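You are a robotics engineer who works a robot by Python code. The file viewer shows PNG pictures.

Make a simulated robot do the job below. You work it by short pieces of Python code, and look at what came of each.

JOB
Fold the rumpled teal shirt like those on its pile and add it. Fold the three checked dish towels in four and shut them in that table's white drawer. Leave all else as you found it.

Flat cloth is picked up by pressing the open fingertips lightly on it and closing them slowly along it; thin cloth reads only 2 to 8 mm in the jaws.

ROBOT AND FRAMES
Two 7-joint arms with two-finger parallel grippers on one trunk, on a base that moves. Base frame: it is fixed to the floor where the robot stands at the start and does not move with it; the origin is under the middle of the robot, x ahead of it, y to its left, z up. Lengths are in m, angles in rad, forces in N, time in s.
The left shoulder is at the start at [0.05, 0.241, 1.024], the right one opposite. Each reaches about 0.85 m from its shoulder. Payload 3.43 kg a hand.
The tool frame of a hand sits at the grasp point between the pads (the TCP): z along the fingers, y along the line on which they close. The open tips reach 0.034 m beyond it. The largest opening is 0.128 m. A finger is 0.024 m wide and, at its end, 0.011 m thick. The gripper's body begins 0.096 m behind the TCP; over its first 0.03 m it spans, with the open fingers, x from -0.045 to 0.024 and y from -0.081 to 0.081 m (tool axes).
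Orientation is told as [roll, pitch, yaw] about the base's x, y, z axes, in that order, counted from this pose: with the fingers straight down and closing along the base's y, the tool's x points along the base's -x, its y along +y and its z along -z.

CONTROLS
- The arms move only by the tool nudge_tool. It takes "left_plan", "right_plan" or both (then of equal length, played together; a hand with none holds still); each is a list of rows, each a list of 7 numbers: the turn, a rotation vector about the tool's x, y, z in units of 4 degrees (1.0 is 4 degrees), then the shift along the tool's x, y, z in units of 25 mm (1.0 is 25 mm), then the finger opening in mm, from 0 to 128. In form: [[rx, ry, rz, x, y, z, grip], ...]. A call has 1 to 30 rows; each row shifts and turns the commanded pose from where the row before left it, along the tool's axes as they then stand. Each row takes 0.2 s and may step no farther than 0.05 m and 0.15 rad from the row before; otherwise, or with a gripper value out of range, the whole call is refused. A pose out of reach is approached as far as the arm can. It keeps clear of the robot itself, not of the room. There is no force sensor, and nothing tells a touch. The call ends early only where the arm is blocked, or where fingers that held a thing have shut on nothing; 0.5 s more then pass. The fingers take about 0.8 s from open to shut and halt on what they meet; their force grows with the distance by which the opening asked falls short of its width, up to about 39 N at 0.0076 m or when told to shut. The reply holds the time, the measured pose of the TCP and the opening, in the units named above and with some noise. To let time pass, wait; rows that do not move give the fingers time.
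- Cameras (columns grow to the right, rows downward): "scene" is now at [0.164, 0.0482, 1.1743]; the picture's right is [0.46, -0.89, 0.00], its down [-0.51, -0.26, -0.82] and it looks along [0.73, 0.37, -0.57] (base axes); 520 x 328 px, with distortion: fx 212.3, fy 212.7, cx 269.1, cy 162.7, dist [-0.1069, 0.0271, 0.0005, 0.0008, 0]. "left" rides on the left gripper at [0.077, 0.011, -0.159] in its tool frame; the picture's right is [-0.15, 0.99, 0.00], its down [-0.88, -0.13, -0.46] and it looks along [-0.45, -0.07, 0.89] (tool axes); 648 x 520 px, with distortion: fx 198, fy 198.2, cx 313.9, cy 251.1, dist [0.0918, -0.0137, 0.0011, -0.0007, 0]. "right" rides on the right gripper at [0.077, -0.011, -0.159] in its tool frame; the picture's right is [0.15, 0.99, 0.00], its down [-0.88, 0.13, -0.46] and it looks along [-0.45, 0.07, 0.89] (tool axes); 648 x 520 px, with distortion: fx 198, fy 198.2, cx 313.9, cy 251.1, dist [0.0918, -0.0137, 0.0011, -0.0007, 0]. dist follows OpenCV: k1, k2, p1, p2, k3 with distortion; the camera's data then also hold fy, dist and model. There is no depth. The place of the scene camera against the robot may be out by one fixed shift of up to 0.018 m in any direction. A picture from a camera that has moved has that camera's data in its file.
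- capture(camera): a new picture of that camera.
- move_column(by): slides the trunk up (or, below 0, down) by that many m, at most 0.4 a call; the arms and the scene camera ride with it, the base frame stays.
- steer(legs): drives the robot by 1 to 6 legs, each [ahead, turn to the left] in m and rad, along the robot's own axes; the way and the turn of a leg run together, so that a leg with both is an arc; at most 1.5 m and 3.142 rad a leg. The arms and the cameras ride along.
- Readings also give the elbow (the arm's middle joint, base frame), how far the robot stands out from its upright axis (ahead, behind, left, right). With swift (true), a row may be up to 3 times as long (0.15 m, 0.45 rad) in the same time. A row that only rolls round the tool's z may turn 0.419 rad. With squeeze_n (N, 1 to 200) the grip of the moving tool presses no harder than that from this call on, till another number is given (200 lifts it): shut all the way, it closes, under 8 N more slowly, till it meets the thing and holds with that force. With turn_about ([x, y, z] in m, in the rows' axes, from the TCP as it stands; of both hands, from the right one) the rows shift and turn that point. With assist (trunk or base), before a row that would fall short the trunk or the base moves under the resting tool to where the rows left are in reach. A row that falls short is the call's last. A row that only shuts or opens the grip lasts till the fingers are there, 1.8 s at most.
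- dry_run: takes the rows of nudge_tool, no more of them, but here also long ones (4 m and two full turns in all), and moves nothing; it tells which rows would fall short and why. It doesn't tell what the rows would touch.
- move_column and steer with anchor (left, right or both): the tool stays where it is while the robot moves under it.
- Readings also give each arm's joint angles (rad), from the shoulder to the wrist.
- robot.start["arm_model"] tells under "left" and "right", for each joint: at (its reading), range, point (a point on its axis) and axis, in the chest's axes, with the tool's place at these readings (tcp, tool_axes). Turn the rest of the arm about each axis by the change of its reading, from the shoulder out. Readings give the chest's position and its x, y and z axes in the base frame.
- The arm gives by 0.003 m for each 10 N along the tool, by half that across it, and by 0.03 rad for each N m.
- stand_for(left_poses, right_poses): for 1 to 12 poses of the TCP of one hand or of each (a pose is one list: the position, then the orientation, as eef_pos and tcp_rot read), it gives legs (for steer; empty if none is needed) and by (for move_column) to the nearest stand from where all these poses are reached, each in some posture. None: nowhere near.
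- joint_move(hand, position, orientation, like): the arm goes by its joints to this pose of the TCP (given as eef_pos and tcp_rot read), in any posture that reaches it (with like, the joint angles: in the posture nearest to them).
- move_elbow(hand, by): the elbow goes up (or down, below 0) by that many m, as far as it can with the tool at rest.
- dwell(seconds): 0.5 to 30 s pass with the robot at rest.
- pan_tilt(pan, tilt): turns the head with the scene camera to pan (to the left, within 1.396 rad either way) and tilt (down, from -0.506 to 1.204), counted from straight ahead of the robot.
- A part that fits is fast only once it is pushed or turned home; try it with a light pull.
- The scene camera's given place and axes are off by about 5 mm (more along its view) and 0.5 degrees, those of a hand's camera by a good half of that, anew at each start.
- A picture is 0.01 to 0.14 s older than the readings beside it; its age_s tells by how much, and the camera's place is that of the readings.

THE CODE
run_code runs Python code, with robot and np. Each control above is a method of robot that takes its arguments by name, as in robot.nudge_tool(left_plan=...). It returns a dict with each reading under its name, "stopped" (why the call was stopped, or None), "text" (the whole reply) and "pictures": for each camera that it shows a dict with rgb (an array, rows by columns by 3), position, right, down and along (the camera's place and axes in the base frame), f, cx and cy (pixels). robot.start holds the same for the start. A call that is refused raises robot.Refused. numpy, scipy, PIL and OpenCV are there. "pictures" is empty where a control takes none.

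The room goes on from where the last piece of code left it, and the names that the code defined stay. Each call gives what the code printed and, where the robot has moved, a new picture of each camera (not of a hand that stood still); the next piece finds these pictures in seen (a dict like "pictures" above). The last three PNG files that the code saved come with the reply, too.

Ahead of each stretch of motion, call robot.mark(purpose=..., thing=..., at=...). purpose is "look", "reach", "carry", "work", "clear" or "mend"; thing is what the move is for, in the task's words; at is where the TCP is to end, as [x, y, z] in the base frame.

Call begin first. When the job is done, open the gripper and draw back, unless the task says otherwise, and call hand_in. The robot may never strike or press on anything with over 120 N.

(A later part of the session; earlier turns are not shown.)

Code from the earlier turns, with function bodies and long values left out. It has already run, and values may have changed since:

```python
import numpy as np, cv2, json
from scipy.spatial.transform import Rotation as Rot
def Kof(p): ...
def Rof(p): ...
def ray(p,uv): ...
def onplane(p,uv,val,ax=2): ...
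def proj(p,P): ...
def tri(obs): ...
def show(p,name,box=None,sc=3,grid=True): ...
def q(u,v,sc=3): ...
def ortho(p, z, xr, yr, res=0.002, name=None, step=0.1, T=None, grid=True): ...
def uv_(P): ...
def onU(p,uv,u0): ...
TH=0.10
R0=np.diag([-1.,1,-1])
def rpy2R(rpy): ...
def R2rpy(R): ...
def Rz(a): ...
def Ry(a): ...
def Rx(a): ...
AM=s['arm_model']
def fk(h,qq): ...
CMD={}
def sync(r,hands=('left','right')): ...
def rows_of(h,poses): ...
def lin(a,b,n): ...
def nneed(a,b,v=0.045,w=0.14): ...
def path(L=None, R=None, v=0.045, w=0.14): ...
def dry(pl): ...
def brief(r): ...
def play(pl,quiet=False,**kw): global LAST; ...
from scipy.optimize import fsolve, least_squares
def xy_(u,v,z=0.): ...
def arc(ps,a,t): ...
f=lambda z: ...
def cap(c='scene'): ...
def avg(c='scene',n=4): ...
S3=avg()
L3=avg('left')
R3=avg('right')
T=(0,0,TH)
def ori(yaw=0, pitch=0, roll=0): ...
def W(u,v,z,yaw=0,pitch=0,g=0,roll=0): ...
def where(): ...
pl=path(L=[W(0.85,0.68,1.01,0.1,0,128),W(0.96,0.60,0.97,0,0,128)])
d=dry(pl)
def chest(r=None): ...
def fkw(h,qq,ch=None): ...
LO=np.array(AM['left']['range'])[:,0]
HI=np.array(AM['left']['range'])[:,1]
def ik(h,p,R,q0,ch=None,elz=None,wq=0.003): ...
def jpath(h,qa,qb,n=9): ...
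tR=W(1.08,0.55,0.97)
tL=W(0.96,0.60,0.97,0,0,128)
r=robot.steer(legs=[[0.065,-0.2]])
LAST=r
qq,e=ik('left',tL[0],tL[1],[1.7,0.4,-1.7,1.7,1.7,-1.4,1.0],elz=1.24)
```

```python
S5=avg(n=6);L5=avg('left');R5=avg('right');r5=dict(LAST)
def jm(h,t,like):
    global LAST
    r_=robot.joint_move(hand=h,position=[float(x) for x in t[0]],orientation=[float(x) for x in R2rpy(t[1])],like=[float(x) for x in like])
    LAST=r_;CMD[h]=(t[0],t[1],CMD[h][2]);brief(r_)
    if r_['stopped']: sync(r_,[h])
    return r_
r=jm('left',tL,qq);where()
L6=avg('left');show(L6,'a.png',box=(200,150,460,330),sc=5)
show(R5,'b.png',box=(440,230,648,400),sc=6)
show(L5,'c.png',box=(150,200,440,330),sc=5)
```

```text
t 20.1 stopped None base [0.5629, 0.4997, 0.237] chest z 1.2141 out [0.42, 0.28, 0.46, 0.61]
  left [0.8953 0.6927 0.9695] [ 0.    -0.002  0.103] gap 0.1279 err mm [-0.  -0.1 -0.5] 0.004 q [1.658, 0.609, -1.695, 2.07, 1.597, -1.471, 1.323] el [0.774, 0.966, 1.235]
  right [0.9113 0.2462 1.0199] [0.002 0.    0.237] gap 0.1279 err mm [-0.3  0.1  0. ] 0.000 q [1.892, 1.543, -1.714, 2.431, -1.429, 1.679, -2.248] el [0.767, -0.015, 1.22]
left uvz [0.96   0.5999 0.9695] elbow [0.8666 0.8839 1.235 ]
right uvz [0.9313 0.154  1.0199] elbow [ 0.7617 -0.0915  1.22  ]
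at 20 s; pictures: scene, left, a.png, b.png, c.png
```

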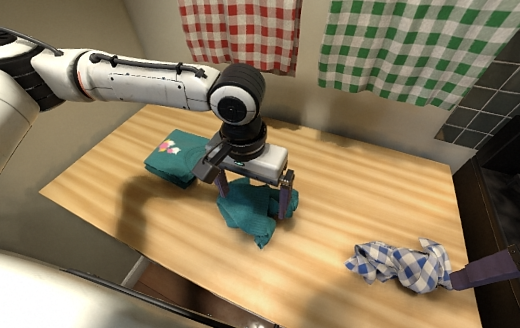

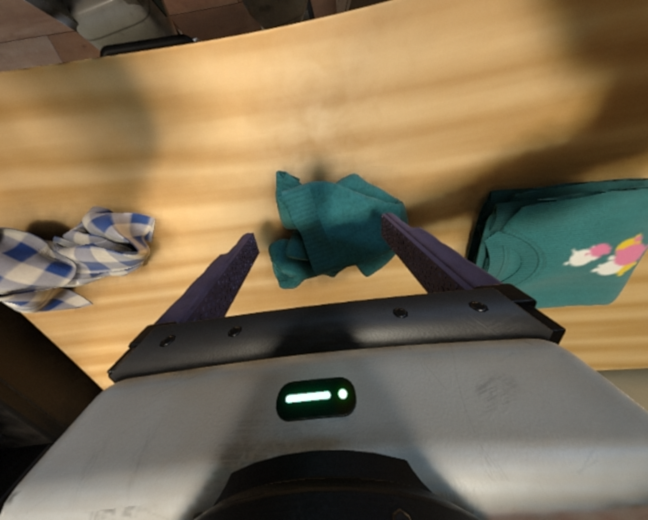

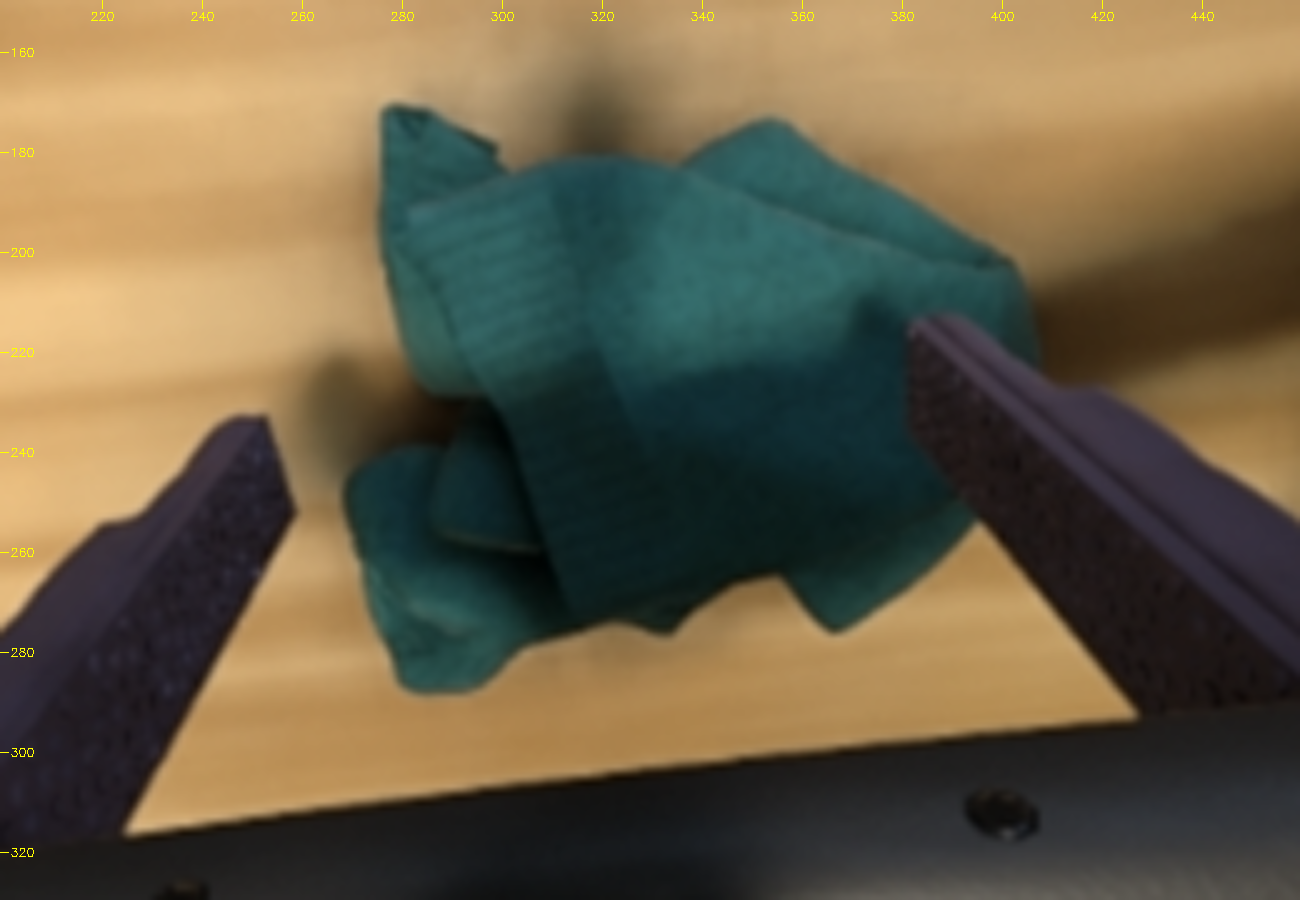

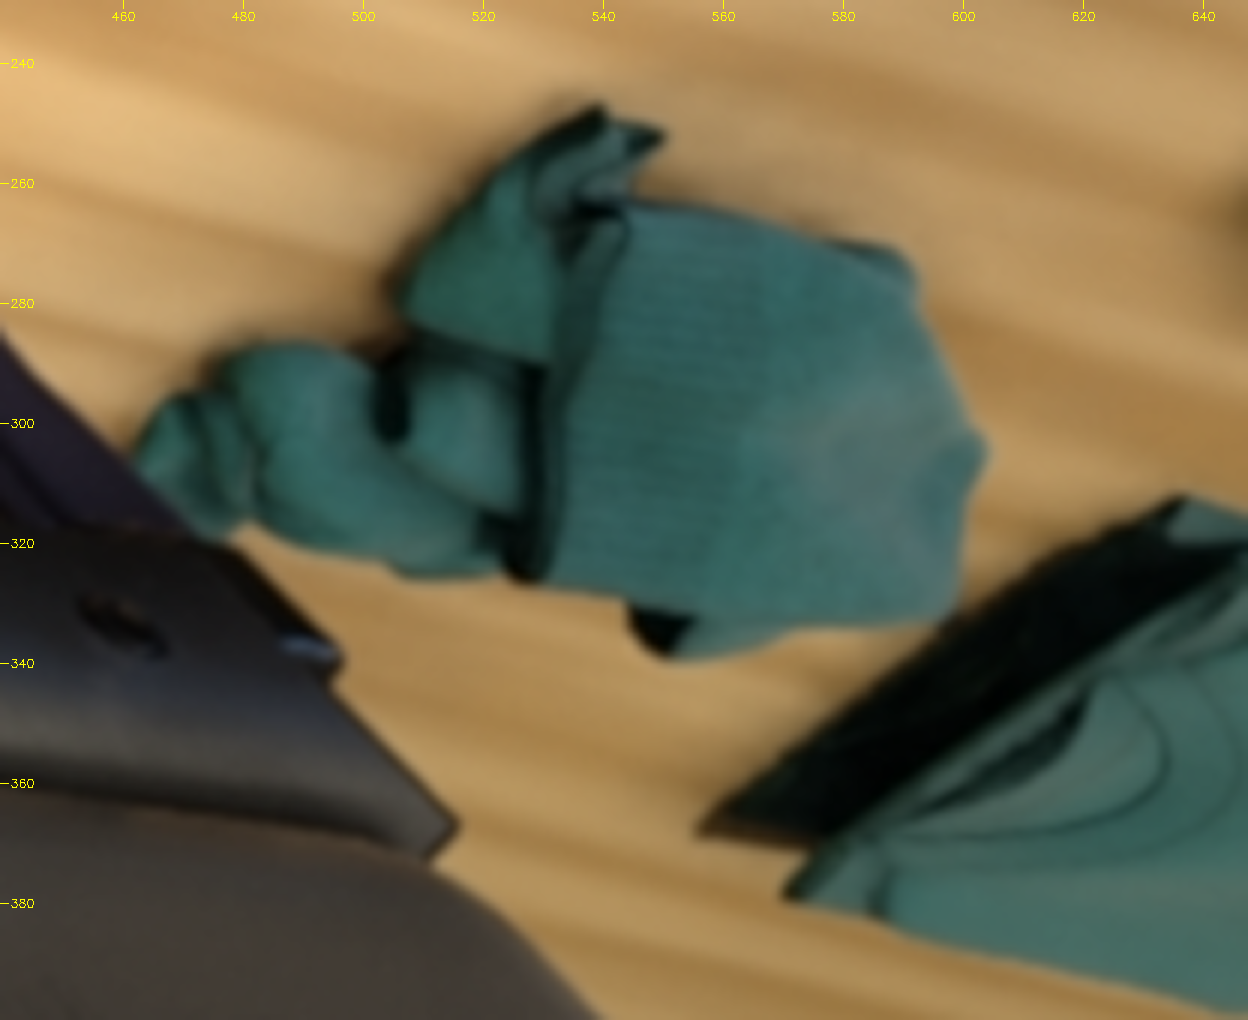

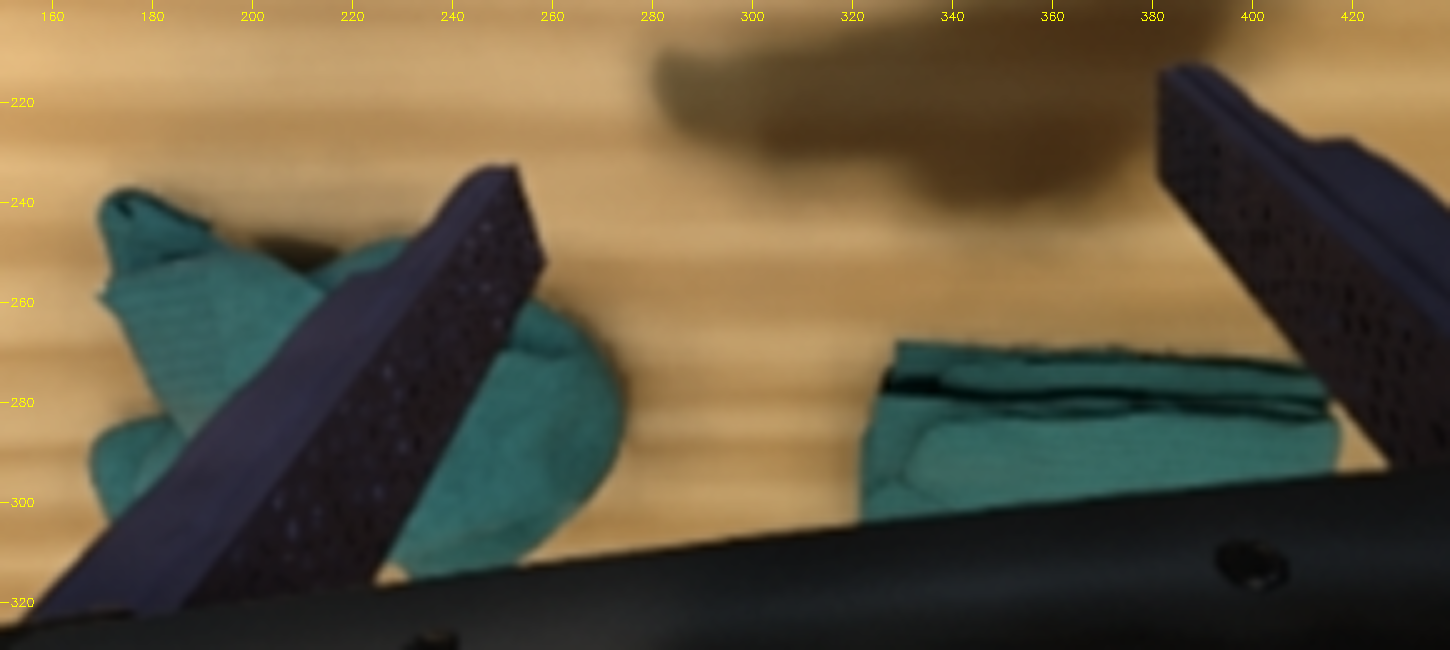

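```python
S6=avg(n=6)
show(L6,'a.png',box=(455,160,648,320),sc=7)
show(S5,'b.png',box=(135,120,310,260),sc=8)
p=dict(L6);p['rgb']=(255*(L6['rgb']/255.)**0.55).astype(np.uint8)
show(p,'c.png',box=(255,160,415,300),sc=8)
```

```text
at 20 s; pictures: a.png, b.png, c.png
```

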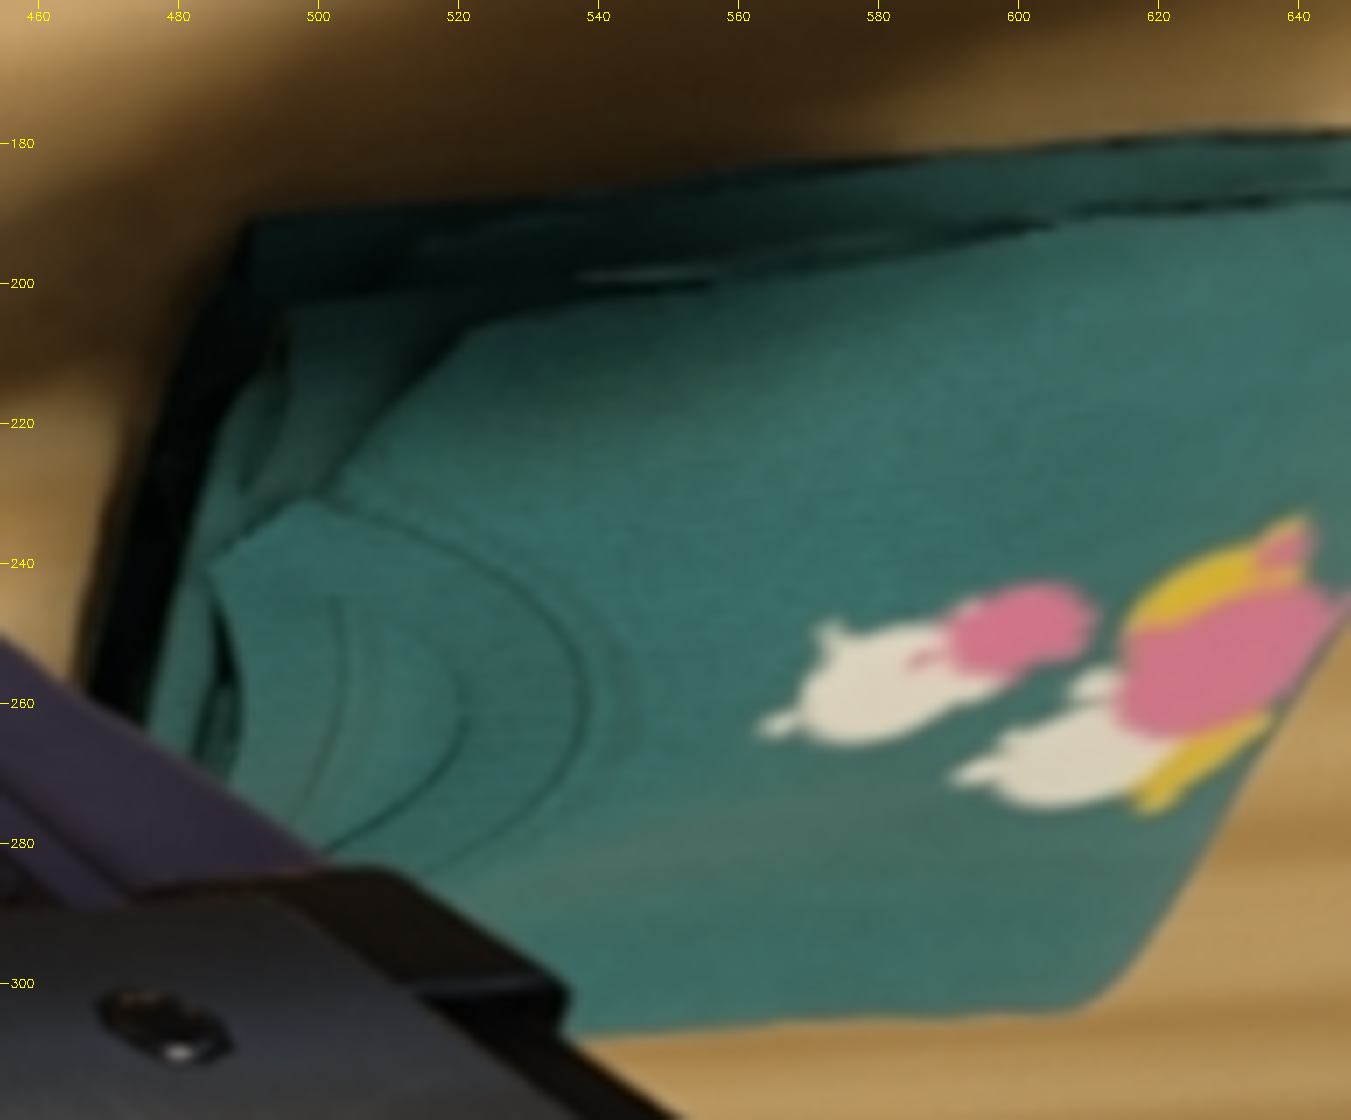

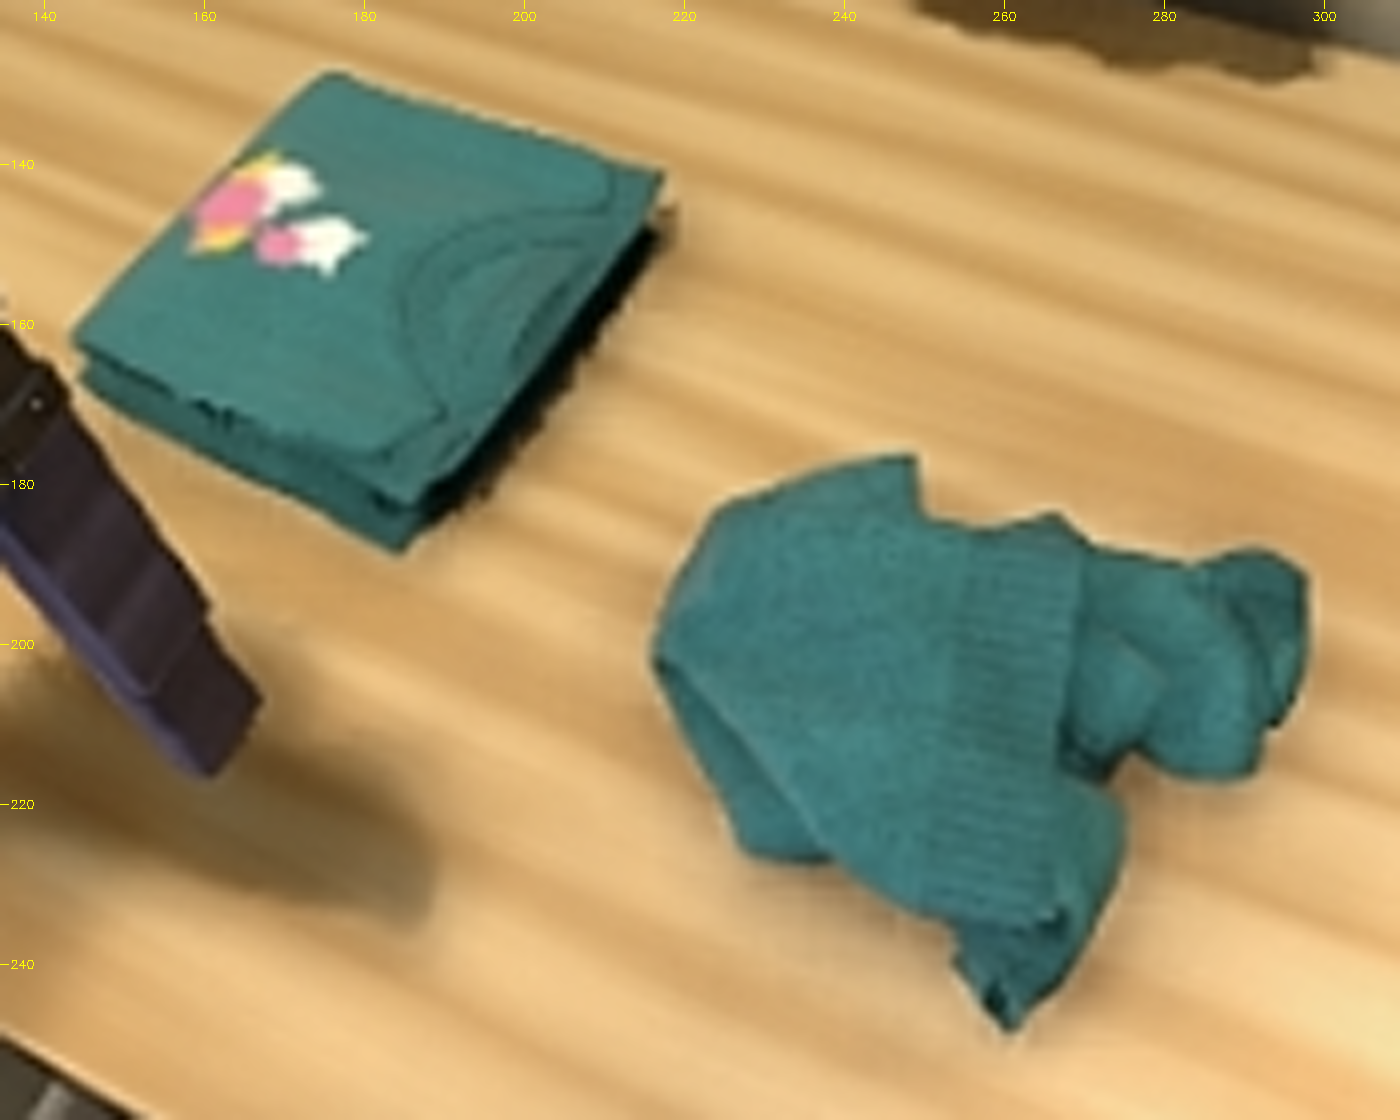

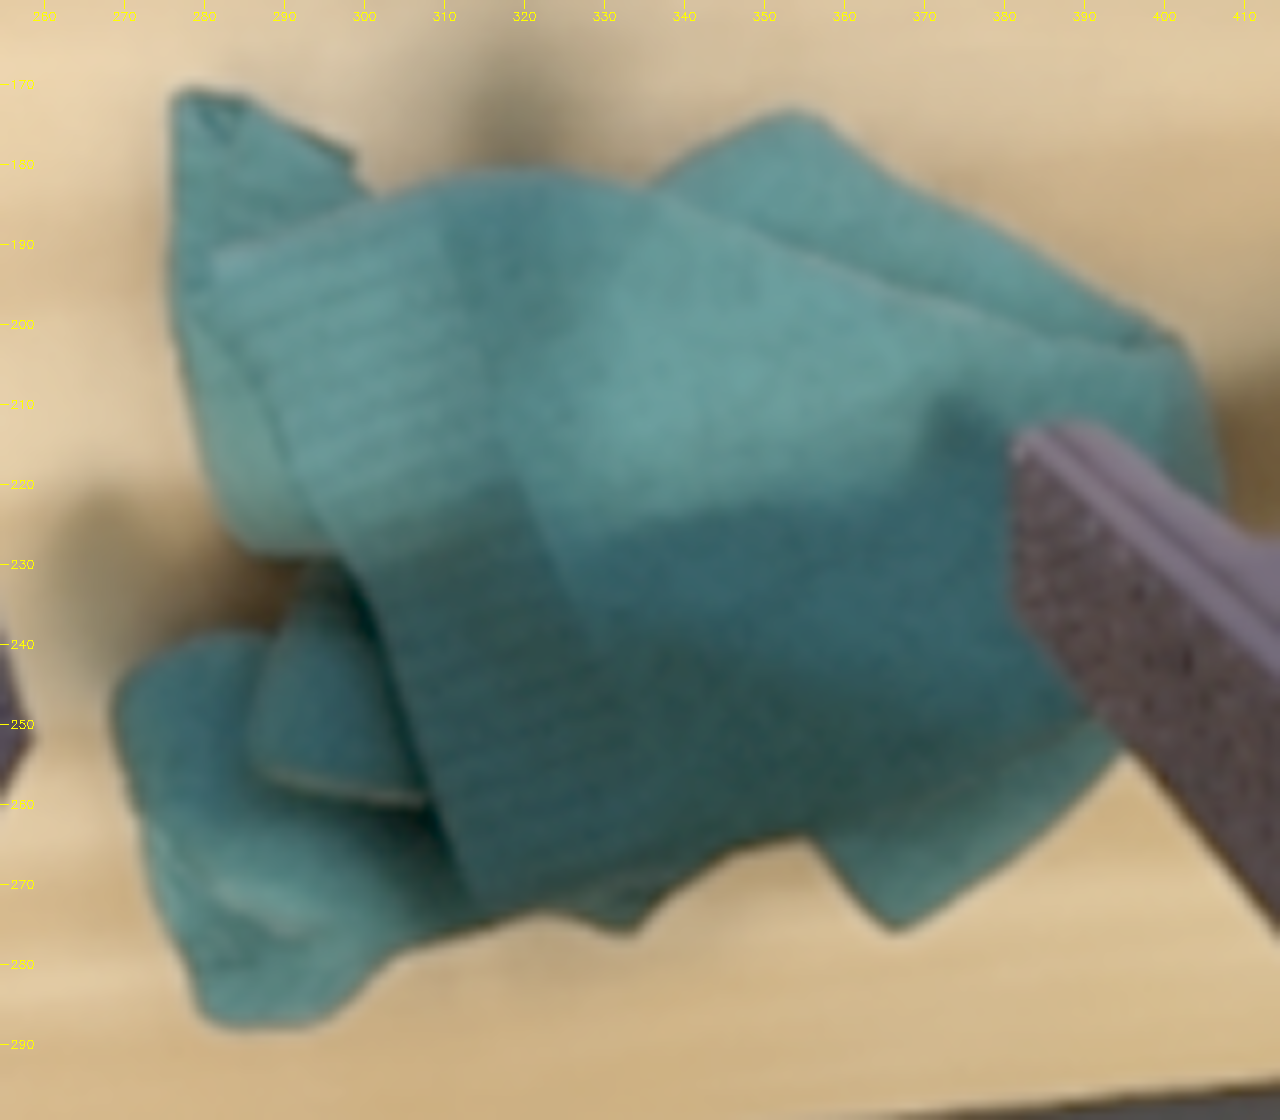

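```python
show(S6,'a.png',box=(190,130,320,260),sc=9)
show(S5,'b.png',box=(0,60,260,260),sc=5)
print(S6['position'],S5['position'])
def fingerpts(r,h):
    p=np.array(r[h+'_eef_pos']);R=rpy2R(r[h+'_tcp_rot']);g=r[h+'_finger_gap']/2
    return np.array([p+R@[sx*0.012,sy*g,0.034] for sy in (-1,1) for sx in (1,-1)])
print('L in L6',proj(L6,fingerpts(LAST,'left')))
print('R in R5',proj(R5,fingerpts(r5,'right')))
print('L in S6',proj(S6,fingerpts(LAST,'left')))
print('L in S5',proj(S5,fingerpts(r5,'left')))
print('R in S5',proj(S5,fingerpts(r5,'right')))
show(R5,'c.png',box=(210,190,420,290),sc=6)
```

```text
[0.7115 0.561  1.3405] [0.7117 0.5608 1.3405]
L in L6 [[250.5832 230.4573]
 [257.1175 251.0017]
 [376.0941 212.7206]
 [376.096  235.0985]]
R in R5 [[252.9079 212.7476]
 [252.8362 235.1409]
 [378.5367 230.7432]
 [371.9094 251.2908]]
L in S6 [[280.9831 224.1196]
 [284.8786 214.2493]
 [225.9692 203.4782]
 [231.1737 194.8618]]
L in S5 [[155.1099 222.79  ]
 [162.0788 211.5805]
 [102.4044 205.6712]
 [110.4312 195.8589]]
R in S5 [[592.7371 337.4813]
 [571.4413 311.6505]
 [472.2443 300.8309]
 [466.6659 283.436 ]]
at 20 s; pictures: a.png, b.png, c.png
```

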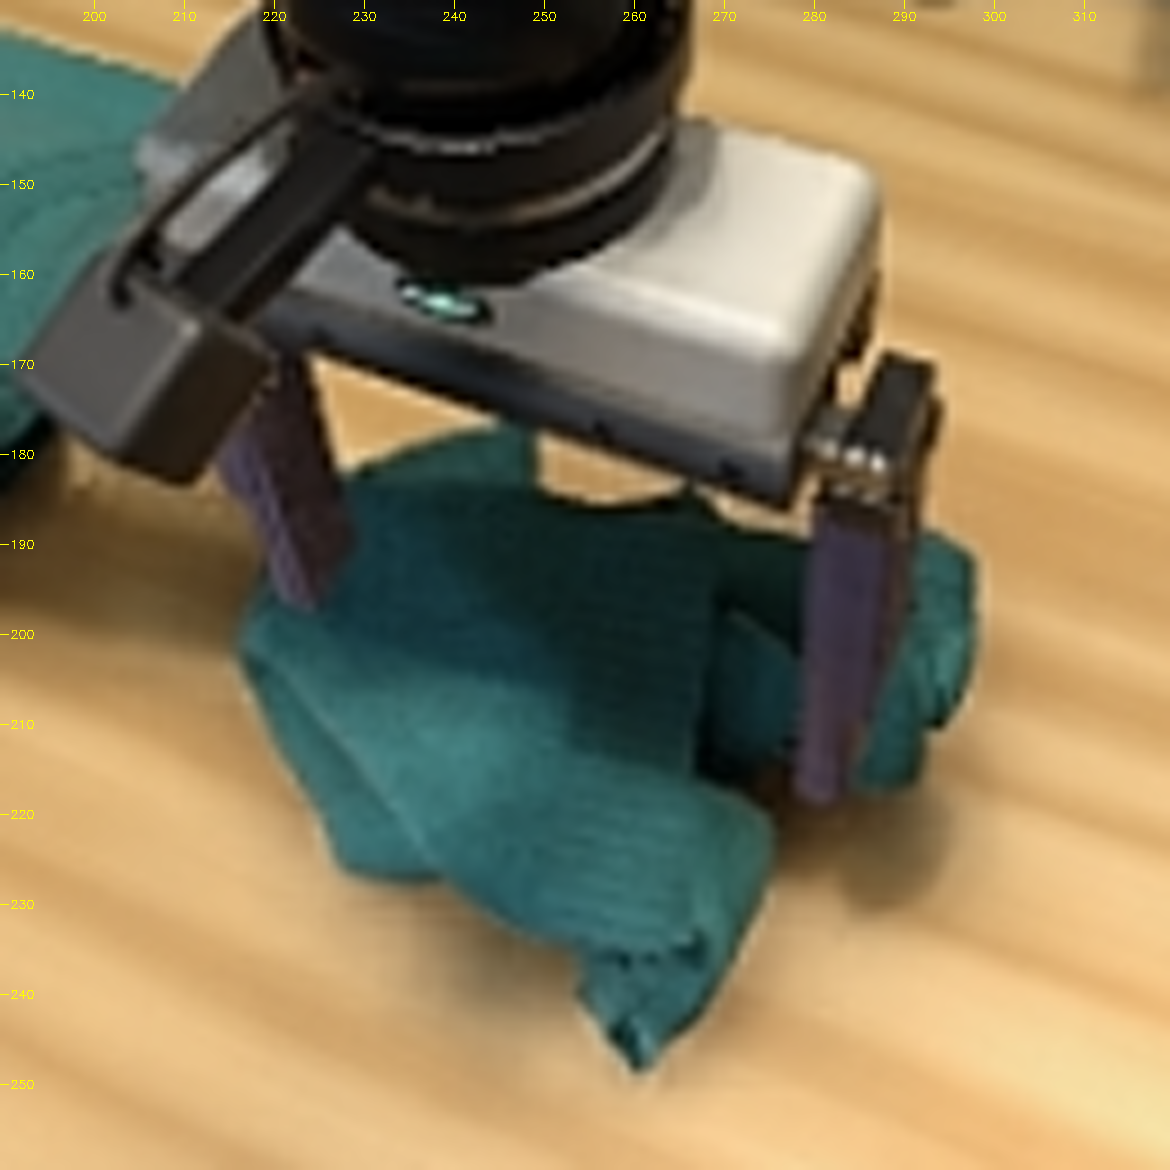

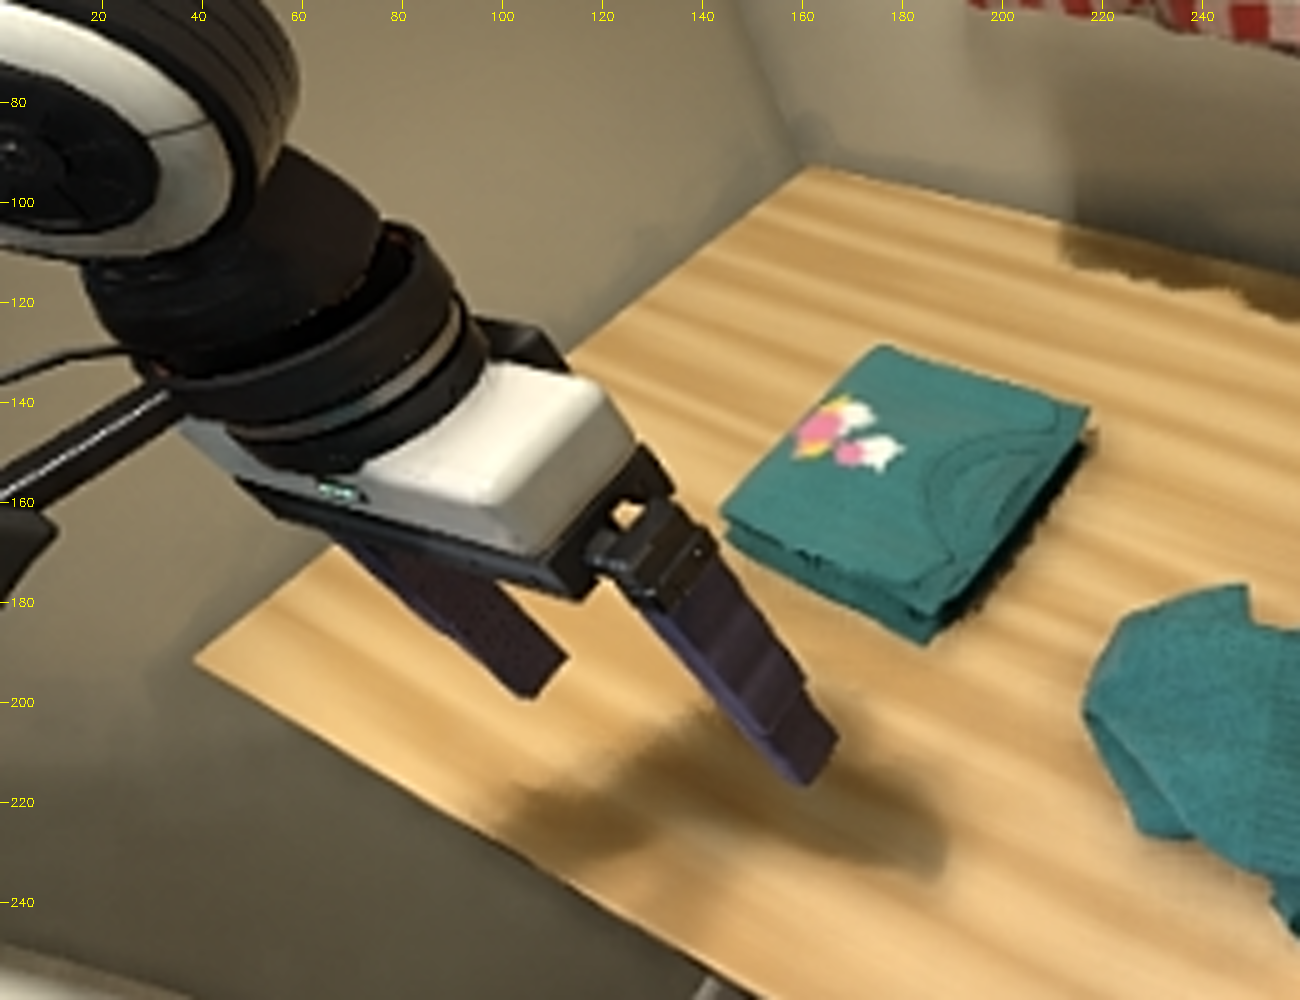

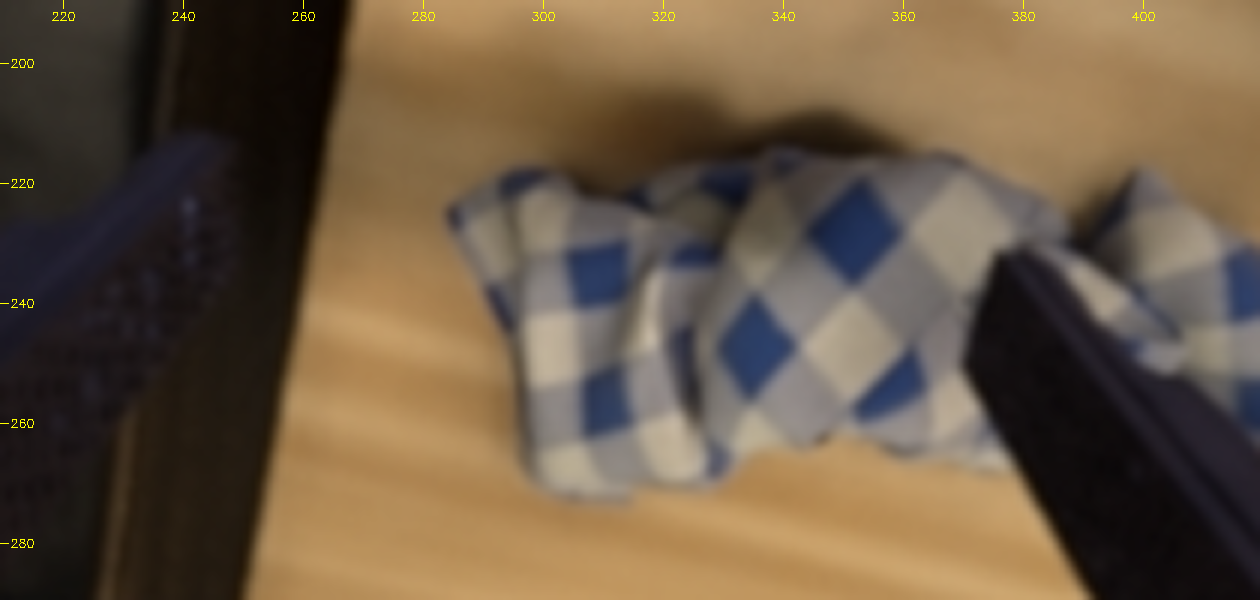

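```python
def adj(p,x):
    # x: shift in camera axes (3), rotation in camera axes (3)
    p2=dict(p);Rc=Rof(p)
    p2['position']=np.array(p['position'])+np.array(x[:3])@Rc
    Rn=Rot.from_rotvec(x[3:6]).as_matrix().T@Rc
    p2['right'],p2['down'],p2['along']=Rn
    return p2
r6=dict(LAST)
V=dict(S5=(S5,0),S6=(S6,0),L5=(L5,1),L6=(L6,1),R5=(R5,2),S3=(S3,0),R3=(R3,2),L3=(L3,1))
F=dict(
 ear=dict(S5=(180.5,149),L6=(562.5,264),S3=(231,127.5),R3=(552,401)),
 pk1=dict(S5=(169.5,150),L6=(600,249.5),S3=(221,127),R3=(569,401)),
 pk2=dict(S5=(163.5,144.5),L6=(628,254),S3=(216,122),R3=(575,408)),
 pile0=dict(S5=(184.3,188.5),L6=(490,190.5),R5=(636,312),L5=(329,268),S3=(230,163.5),R3=(546,346.5)),
 cuff2=dict(S5=(253.5,239.5),L6=(299,178.5),R5=(550,252),L5=(192,245),S3=(289.5,218.5),R3=(484,281)),
 cuff1=dict(S5=(260.5,248.5),L6=(277.5,170.5),R5=(539,247),L5=(173,237.5),S3=(295.5,226.8),R3=(477,275.5),L3=(157,276.5)),
 hemN=dict(S5=(267.5,233),L6=(281,192),L5=(169,259),L3=(148.5,296.5),S3=(304.5,213.5)),
 hemF=dict(S5=(266,183.5),L6=(333,276.5),S3=(307,170)),
 far=dict(S5=(248.5,176),L6=(366,276),R5=(550,339),S3=(291.5,159.5)),
 BL=dict(S5=(162,92.7),S3=q(648,233),R5=(632,442.5)),
 FR=dict(R5=(290,65.5),R3=(271,44)),
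 FL=dict(S5=(38,191.3),L3=(538,277)))
fl6=fingerpts(r6,'left');fl5=fingerpts(r5,'left');fr5=fingerpts(r5,'right')
def shrink(f): 
    f=f.copy()
    for i in (0,2):
        m=(f[i]+f[i+1])/2;f[i]=m+(f[i]-m)*0.9;f[i+1]=m+(f[i+1]-m)*0.9
    return f
fl6,fl5,fr5=map(shrink,(fl6,fl5,fr5))
KN=[('L6',fl6[0],(253,233)),('L6',fl6[1],(258.7,252)),('L6',fl6[2],(381,214.5)),('L6',fl6[3],(381,235)),
 ('R5',fr5[0],(248.5,213.5)),('R5',fr5[1],(249,234)),('R5',fr5[2],(375.5,232)),('R5',fr5[3],(370.3,250)),
 ('S6',fl6[2],(223.8,197.5)),('S6',fl6[3],(228.8,189.5)),('S6',fl6[0],(278,218.5)),('S5',fl5[2],(105.3,199.5)),('S5',fl5[3],(113,191))]
names=list(F);X0=np.array([tri([(V[k][0],uv) for k,uv in F[n].items()])[0] for n in names])
def res(z):
    c=z[:18].reshape(3,6);b=z[18:21];X=z[21:].reshape(-1,3);PV={k:adj(p,c[i]) for k,(p,i) in V.items()}
    e=[]
    for n,x in zip(names,X):
        for k,uv in F[n].items():
            xx=x
            if k.endswith('3'): xx=Rz(b[2])@(x-[0.5,0.48,0])+[0.5+b[0],0.48+b[1],0]
            e+=list((proj(PV[k],xx)[0]-uv)/(0.7 if k[0]=='S' else 1.0))
    for k,x,uv in KN: e+=list((proj(PV[k],x)[0]-uv)/0.8)
    e+=list(c[0,:3]/0.015)+list(c[0,3:]/0.009)+list(c[1:,:3].ravel()/0.003)+list(c[1:,3:].ravel()/0.005)+list(b/0.003)
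    iz=[names.index(n) for n in ('BL','FR','FL')];e+=list((X[iz,2]-X[iz,2].mean())/0.001)
    return np.array(e)
o=least_squares(res,np.r_[np.zeros(21),X0.ravel()],loss='soft_l1')
CAL=o.x[:18].reshape(3,6);print(CAL,o.x[18:21]);print(np.round(o.fun,1))
for n,x in zip(names,o.x[21:].reshape(-1,3)): print(n,uv_(x))
```

```text
[[ 0.0101  0.0059 -0.0107 -0.0118 -0.0083  0.0044]
 [-0.0033 -0.0017  0.0038 -0.0009 -0.0003  0.0045]
 [ 0.0027  0.      0.0021  0.0002  0.0019  0.0013]] [-0.0002 -0.0002  0.0004]
[ 0.3 -0.   0.2  0.2 -0.   0.3  0.1 -0.4 -0.1 -0.2 -0.3 -0.  -0.5  0.1  0.   0.4  0.4  0.5  0.2  0.  -0.2  0.1 -0.3  0.3  0.5 -0.   0.2  0.7  0.4 -0.2  0.1
 -0.4  0.   0.1 -0.1 -0.4 -0.3  0.1 -0.1 -1.4 -0.7  3.8 -0.9 -1.5 -0.7 -0.5 -0.6  3.9  1.3 -0.4  0.4  0.3  0.9 -0.8  1.1  0.1  0.2  0.5  0.  -0.6 -0.4  0.1
 -0.9  0.6 -2.2  6.1  0.7  0.1 -0.2  0.5 -2.   0.8  0.2 -0.1 -0.  -0.3 -0.  -0.3  0.3 -0.1  0.7 -0.1  0.1  0.2  0.5  0.9  0.  -0.   0.  -0.5  0.  -0.4 -0.3
 -0.2  0.2  0.2 -0.2  0.2 -0.1  0.4  0.1 -0.1  0.4 -0.4 -0.3 -0.1 -0.5 -0.1  0.5  0.   0.  -0.1  0.3 -0.6 -0.6  0.3  1.2 -0.5  0.7  0.1  0.1 -2.2 -0.2 -0.2
 -1.2 -0.2  0.7  0.4 -0.7 -1.3 -0.9  0.5 -1.1 -0.6  1.3  0.9  0.   0.7 -0.2 -0.1  0.9  0.   0.4  0.3 -0.1 -0.1  0.1  0.   0.  -0.1]
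ear [[1.068  0.8993 0.8876]]
pk1 [[1.0519 0.9316 0.8871]]
pk2 [[1.0626 0.9636 0.8875]]
pile0 [[0.9741 0.8324 0.8387]]
cuff2 [[0.9141 0.5835 0.8432]]
cuff1 [[0.9029 0.5575 0.8415]]
hemN [[0.9324 0.5555 0.8659]]
hemF [[1.0621 0.6117 0.8667]]
far [[1.0545 0.6591 0.8866]]
BL [[1.3717 1.273  0.8355]]
FR [[0.7824 0.0811 0.8355]]
FL [[0.7778 1.2761 0.8354]]
at 20 s; pictures: none, as the robot has not moved
```

```python
ZT=0.837
CI=dict(scene=0,left=1,right=2)
def cal(p,c): return adj(p,CAL[CI[c]])
def look(c='scene',n=4): return cal(avg(c,n),c)
cS5,cS6,cS3,cL5,cL6,cR5,cR3=cal(S5,'scene'),cal(S6,'scene'),cal(S3,'scene'),cal(L5,'left'),cal(L6,'left'),cal(R5,'right'),cal(R3,'right')
def curve_match(pa,pts,pb,poly,zr=(0.83,0.96)):
    poly=np.array(poly,float);dense=np.concatenate([np.linspace(poly[i],poly[i+1],50) for i in range(len(poly)-1)])
    for uv in pts:
        zs=np.arange(zr[0],zr[1],0.0005);X=np.array([onplane(pa,uv,z)[0] for z in zs]);U=proj(pb,X)
        D=np.linalg.norm(U[:,None]-dense[None],axis=2).min(1);i=D.argmin();print(uv,uv_(X[i])[0],'%.1f'%D[i])
print('hem edge (top layer)')
curve_match(cL6,[(282,199),(288,210),(294,223),(300,233),(305,248),(310,260),(314,270)],cR5,[(544,264),(544,270),(540,278),(537,290),(533,300),(532,315),(529,326)])
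print('band line')
curve_match(cL6,[(309,189),(315,208),(322,225),(329,239)],cR5,[(571,266),(567,285),(563,305),(558,328)])
print('side edge')
curve_match(cL6,[(290,188),(305,182.5),(320,181),(335,183),(360,193),(385,202)],cS5,[(266,233),(262,235),(252,234),(240,227),(230,216),(217,202)])
ortho(cL6,0.88,(0.85,1.15),(0.45,0.8),res=0.0003,T=T,step=0.02,name='a.png');
```

```text
hem edge (top layer)
(282, 199) [0.9334 0.5599 0.8695] 0.2
(288, 210) [0.9478 0.5647 0.871 ] 0.1
(294, 223) [0.9647 0.5696 0.8755] 0.2
(300, 233) [0.9791 0.575  0.877 ] 0.1
(305, 248) [0.9986 0.5788 0.8845] 0.1
(310, 260) [1.0143 0.5833 0.891 ] 0.2
(314, 270) [1.0288 0.5866 0.8945] 0.2
band line
(309, 189) [0.9258 0.5958 0.8725] 0.2
(315, 208) [0.9475 0.6    0.8815] 0.0
(322, 225) [0.9681 0.6058 0.8885] 0.2
(329, 239) [0.9862 0.6122 0.8935] 0.2
side edge
(290, 188) [0.9223 0.5721 0.866 ] 0.1
(305, 182.5) [0.9187 0.5918 0.8655] 0.0
(320, 181) [0.9183 0.6103 0.8755] 0.0
(335, 183) [0.9218 0.6269 0.884 ] 0.0
(360, 193) [0.9482 0.6641 0.8365] 0.0
(385, 202) [0.9683 0.7007 0.83  ] 0.9
at 20 s; pictures: a.png
```

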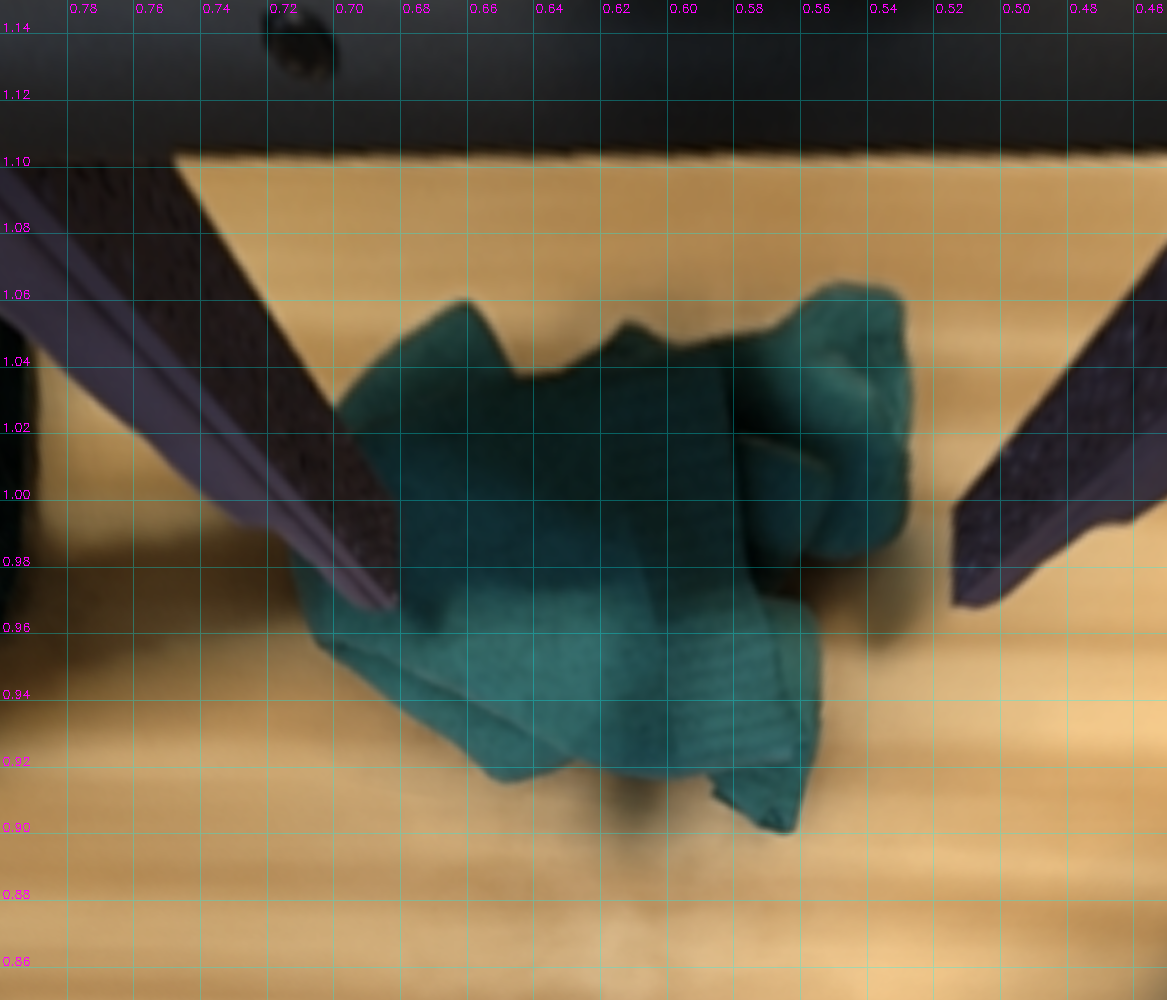

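```python
D=np.radians
def Tp(u,v,z,yaw=0,pitch=0,g=0,roll=0):
    R=ori(D(yaw),D(pitch),D(roll));return (xy_(u,v,z)-0.034*R[:,2],R,g)
def tip(h,r=None):
    r=r or LAST
    return uv_(np.array(r[h+'_eef_pos'])+0.034*rpy2R(r[h+'_tcp_rot'])[:,2])[0]
def where():
    for h in ('left','right'): print(h,'tip',tip(h),'elbow',uv_(np.array(LAST[h+'_elbow']))[0])
def go(pl,purpose,thing,check=True,**kw):
    if check:
        d=dry(pl)
        if 'every row' not in d['text']: return None
    h=list(pl)[0];robot.mark(purpose=purpose,thing=thing,at=[float(x) for x in pl[h][-1][0]])
    r_=play(pl,**kw);where();return r_
SH='rumpled teal shirt'
pl=path(L=[Tp(0.922,0.607,0.905,-90,0,56,18),Tp(0.930,0.607,0.860,-90,0,56,18)],v=[0.045,0.02])
r=go(pl,'reach',SH)
if r:
    a=look('left');show(a,'a.png',box=(200,130,440,320),sc=5)
    b=look();show(b,'b.png',box=(170,130,330,290),sc=7)
```

```text
DRY 15 every row is in reach
t 23.5 stopped None base [0.5629, 0.4997, 0.237] chest z 1.2133 out [0.38, 0.28, 0.48, 0.61]
  left [0.8542 0.6959 0.8926] [ 0.314 -0.002 -1.471] gap 0.056 err mm [-0.1  0.1  0.3] 0.002 q [1.597, 0.639, -2.019, 2.417, 0.929, -1.321, 0.201] el [0.766, 0.974, 1.211]
  right [0.9115 0.246  1.0201] [ 0.002 -0.002  0.237] gap 0.1279 err mm [-0.1 -0.1  0.2] 0.002 q [1.894, 1.543, -1.712, 2.431, -1.426, 1.681, -2.246] el [0.767, -0.016, 1.22]
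left tip [0.9299 0.6071 0.8603] elbow [0.8594 0.8927 1.211 ]
right tip [0.9316 0.1538 0.9861] elbow [ 0.7616 -0.0925  1.22  ]
at 24 s; pictures: scene, left, a.png, b.png
```

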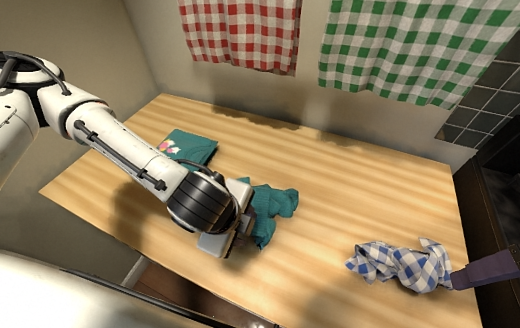

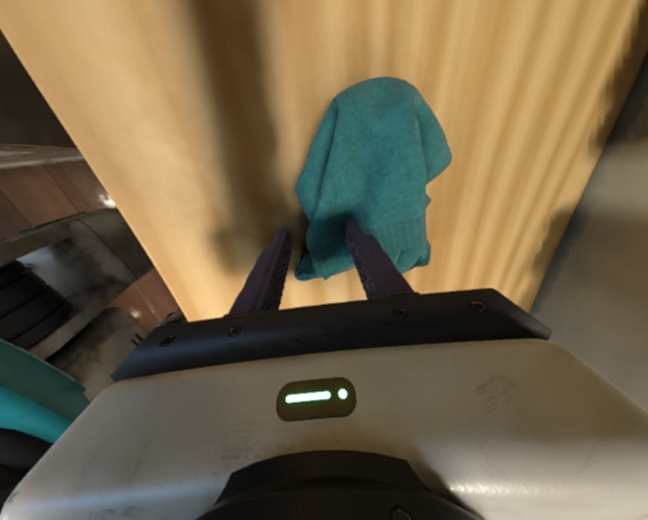

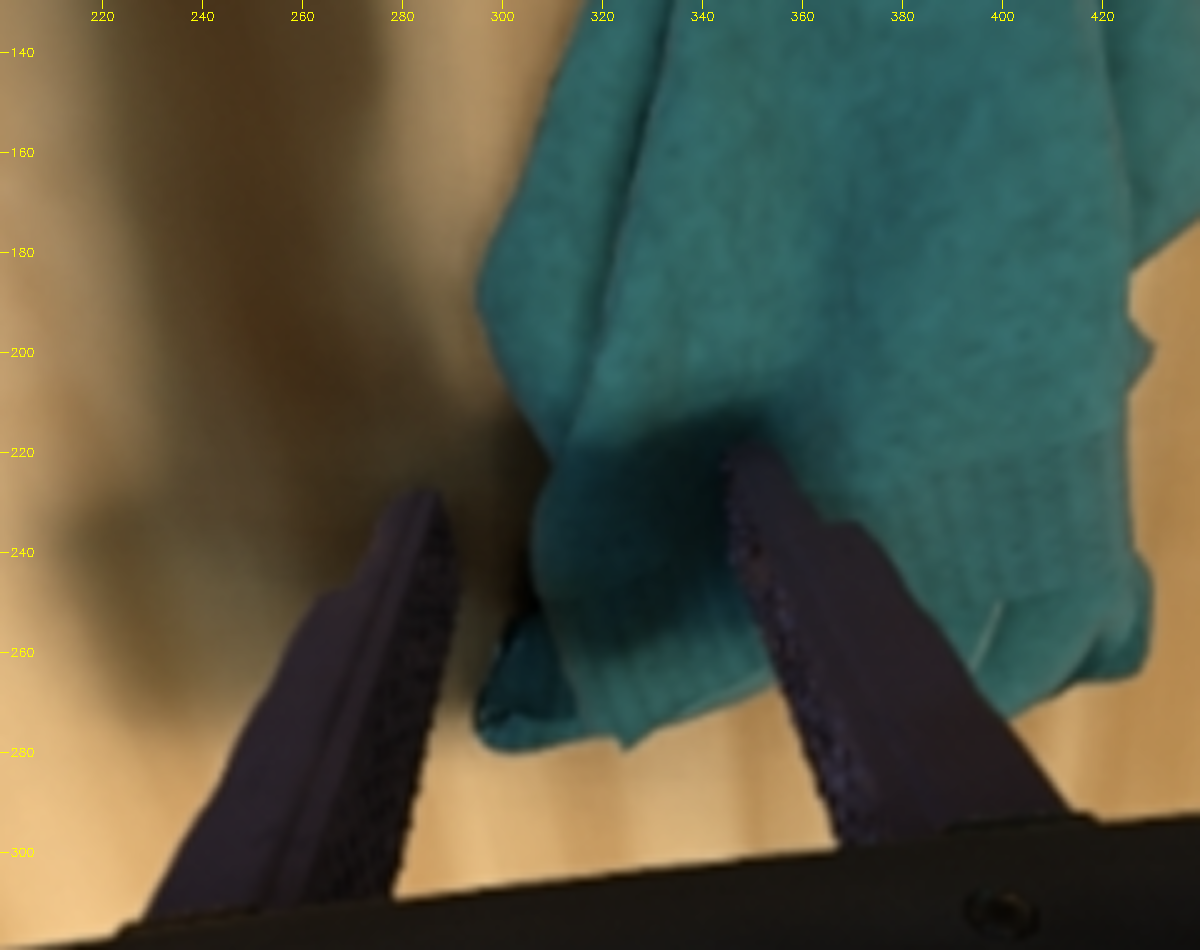

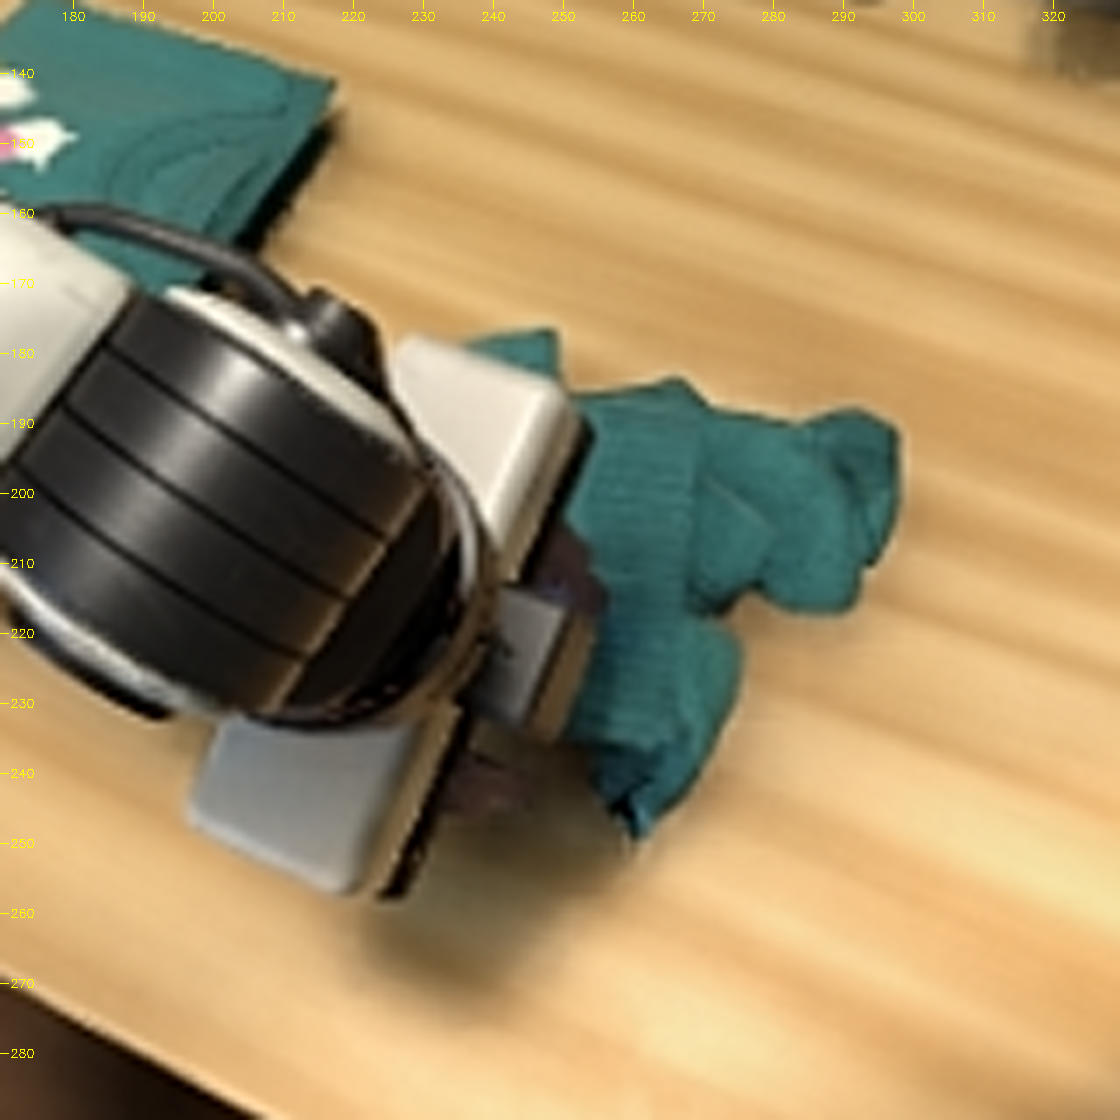

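```python
pl={'left':[Tp(0.930+0.003*k,0.607,0.860,-90,0,g,18) for k,g in enumerate([46,36,26,16,0],1)]}
pl['left']+= [pl['left'][-1]]*2
r=go(pl,'reach',SH,check=False)
a=look('left');show(a,'a.png',box=(200,130,440,320),sc=5)
```

```text
t 25.1 stopped None base [0.5629, 0.4997, 0.237] chest z 1.2132 out [0.38, 0.28, 0.48, 0.61]
  left [0.8702 0.6976 0.8934] [ 0.316 -0.002 -1.471] gap 0.0064 err mm [1.  0.3 1.1] 0.003 q [1.604, 0.639, -2.007, 2.368, 0.955, -1.297, 0.154] el [0.767, 0.974, 1.213]
  right [0.9114 0.2461 1.02  ] [0.002 0.    0.237] gap 0.1279 err mm [-0.2  0.   0.1] 0.000 q [1.894, 1.543, -1.712, 2.429, -1.426, 1.681, -2.246] el [0.767, -0.015, 1.22]
left tip [0.9461 0.6072 0.8611] elbow [0.8604 0.8926 1.213 ]
right tip [0.9314 0.1539 0.986 ] elbow [ 0.7617 -0.0915  1.22  ]
at 26 s; pictures: scene, left, a.png
```

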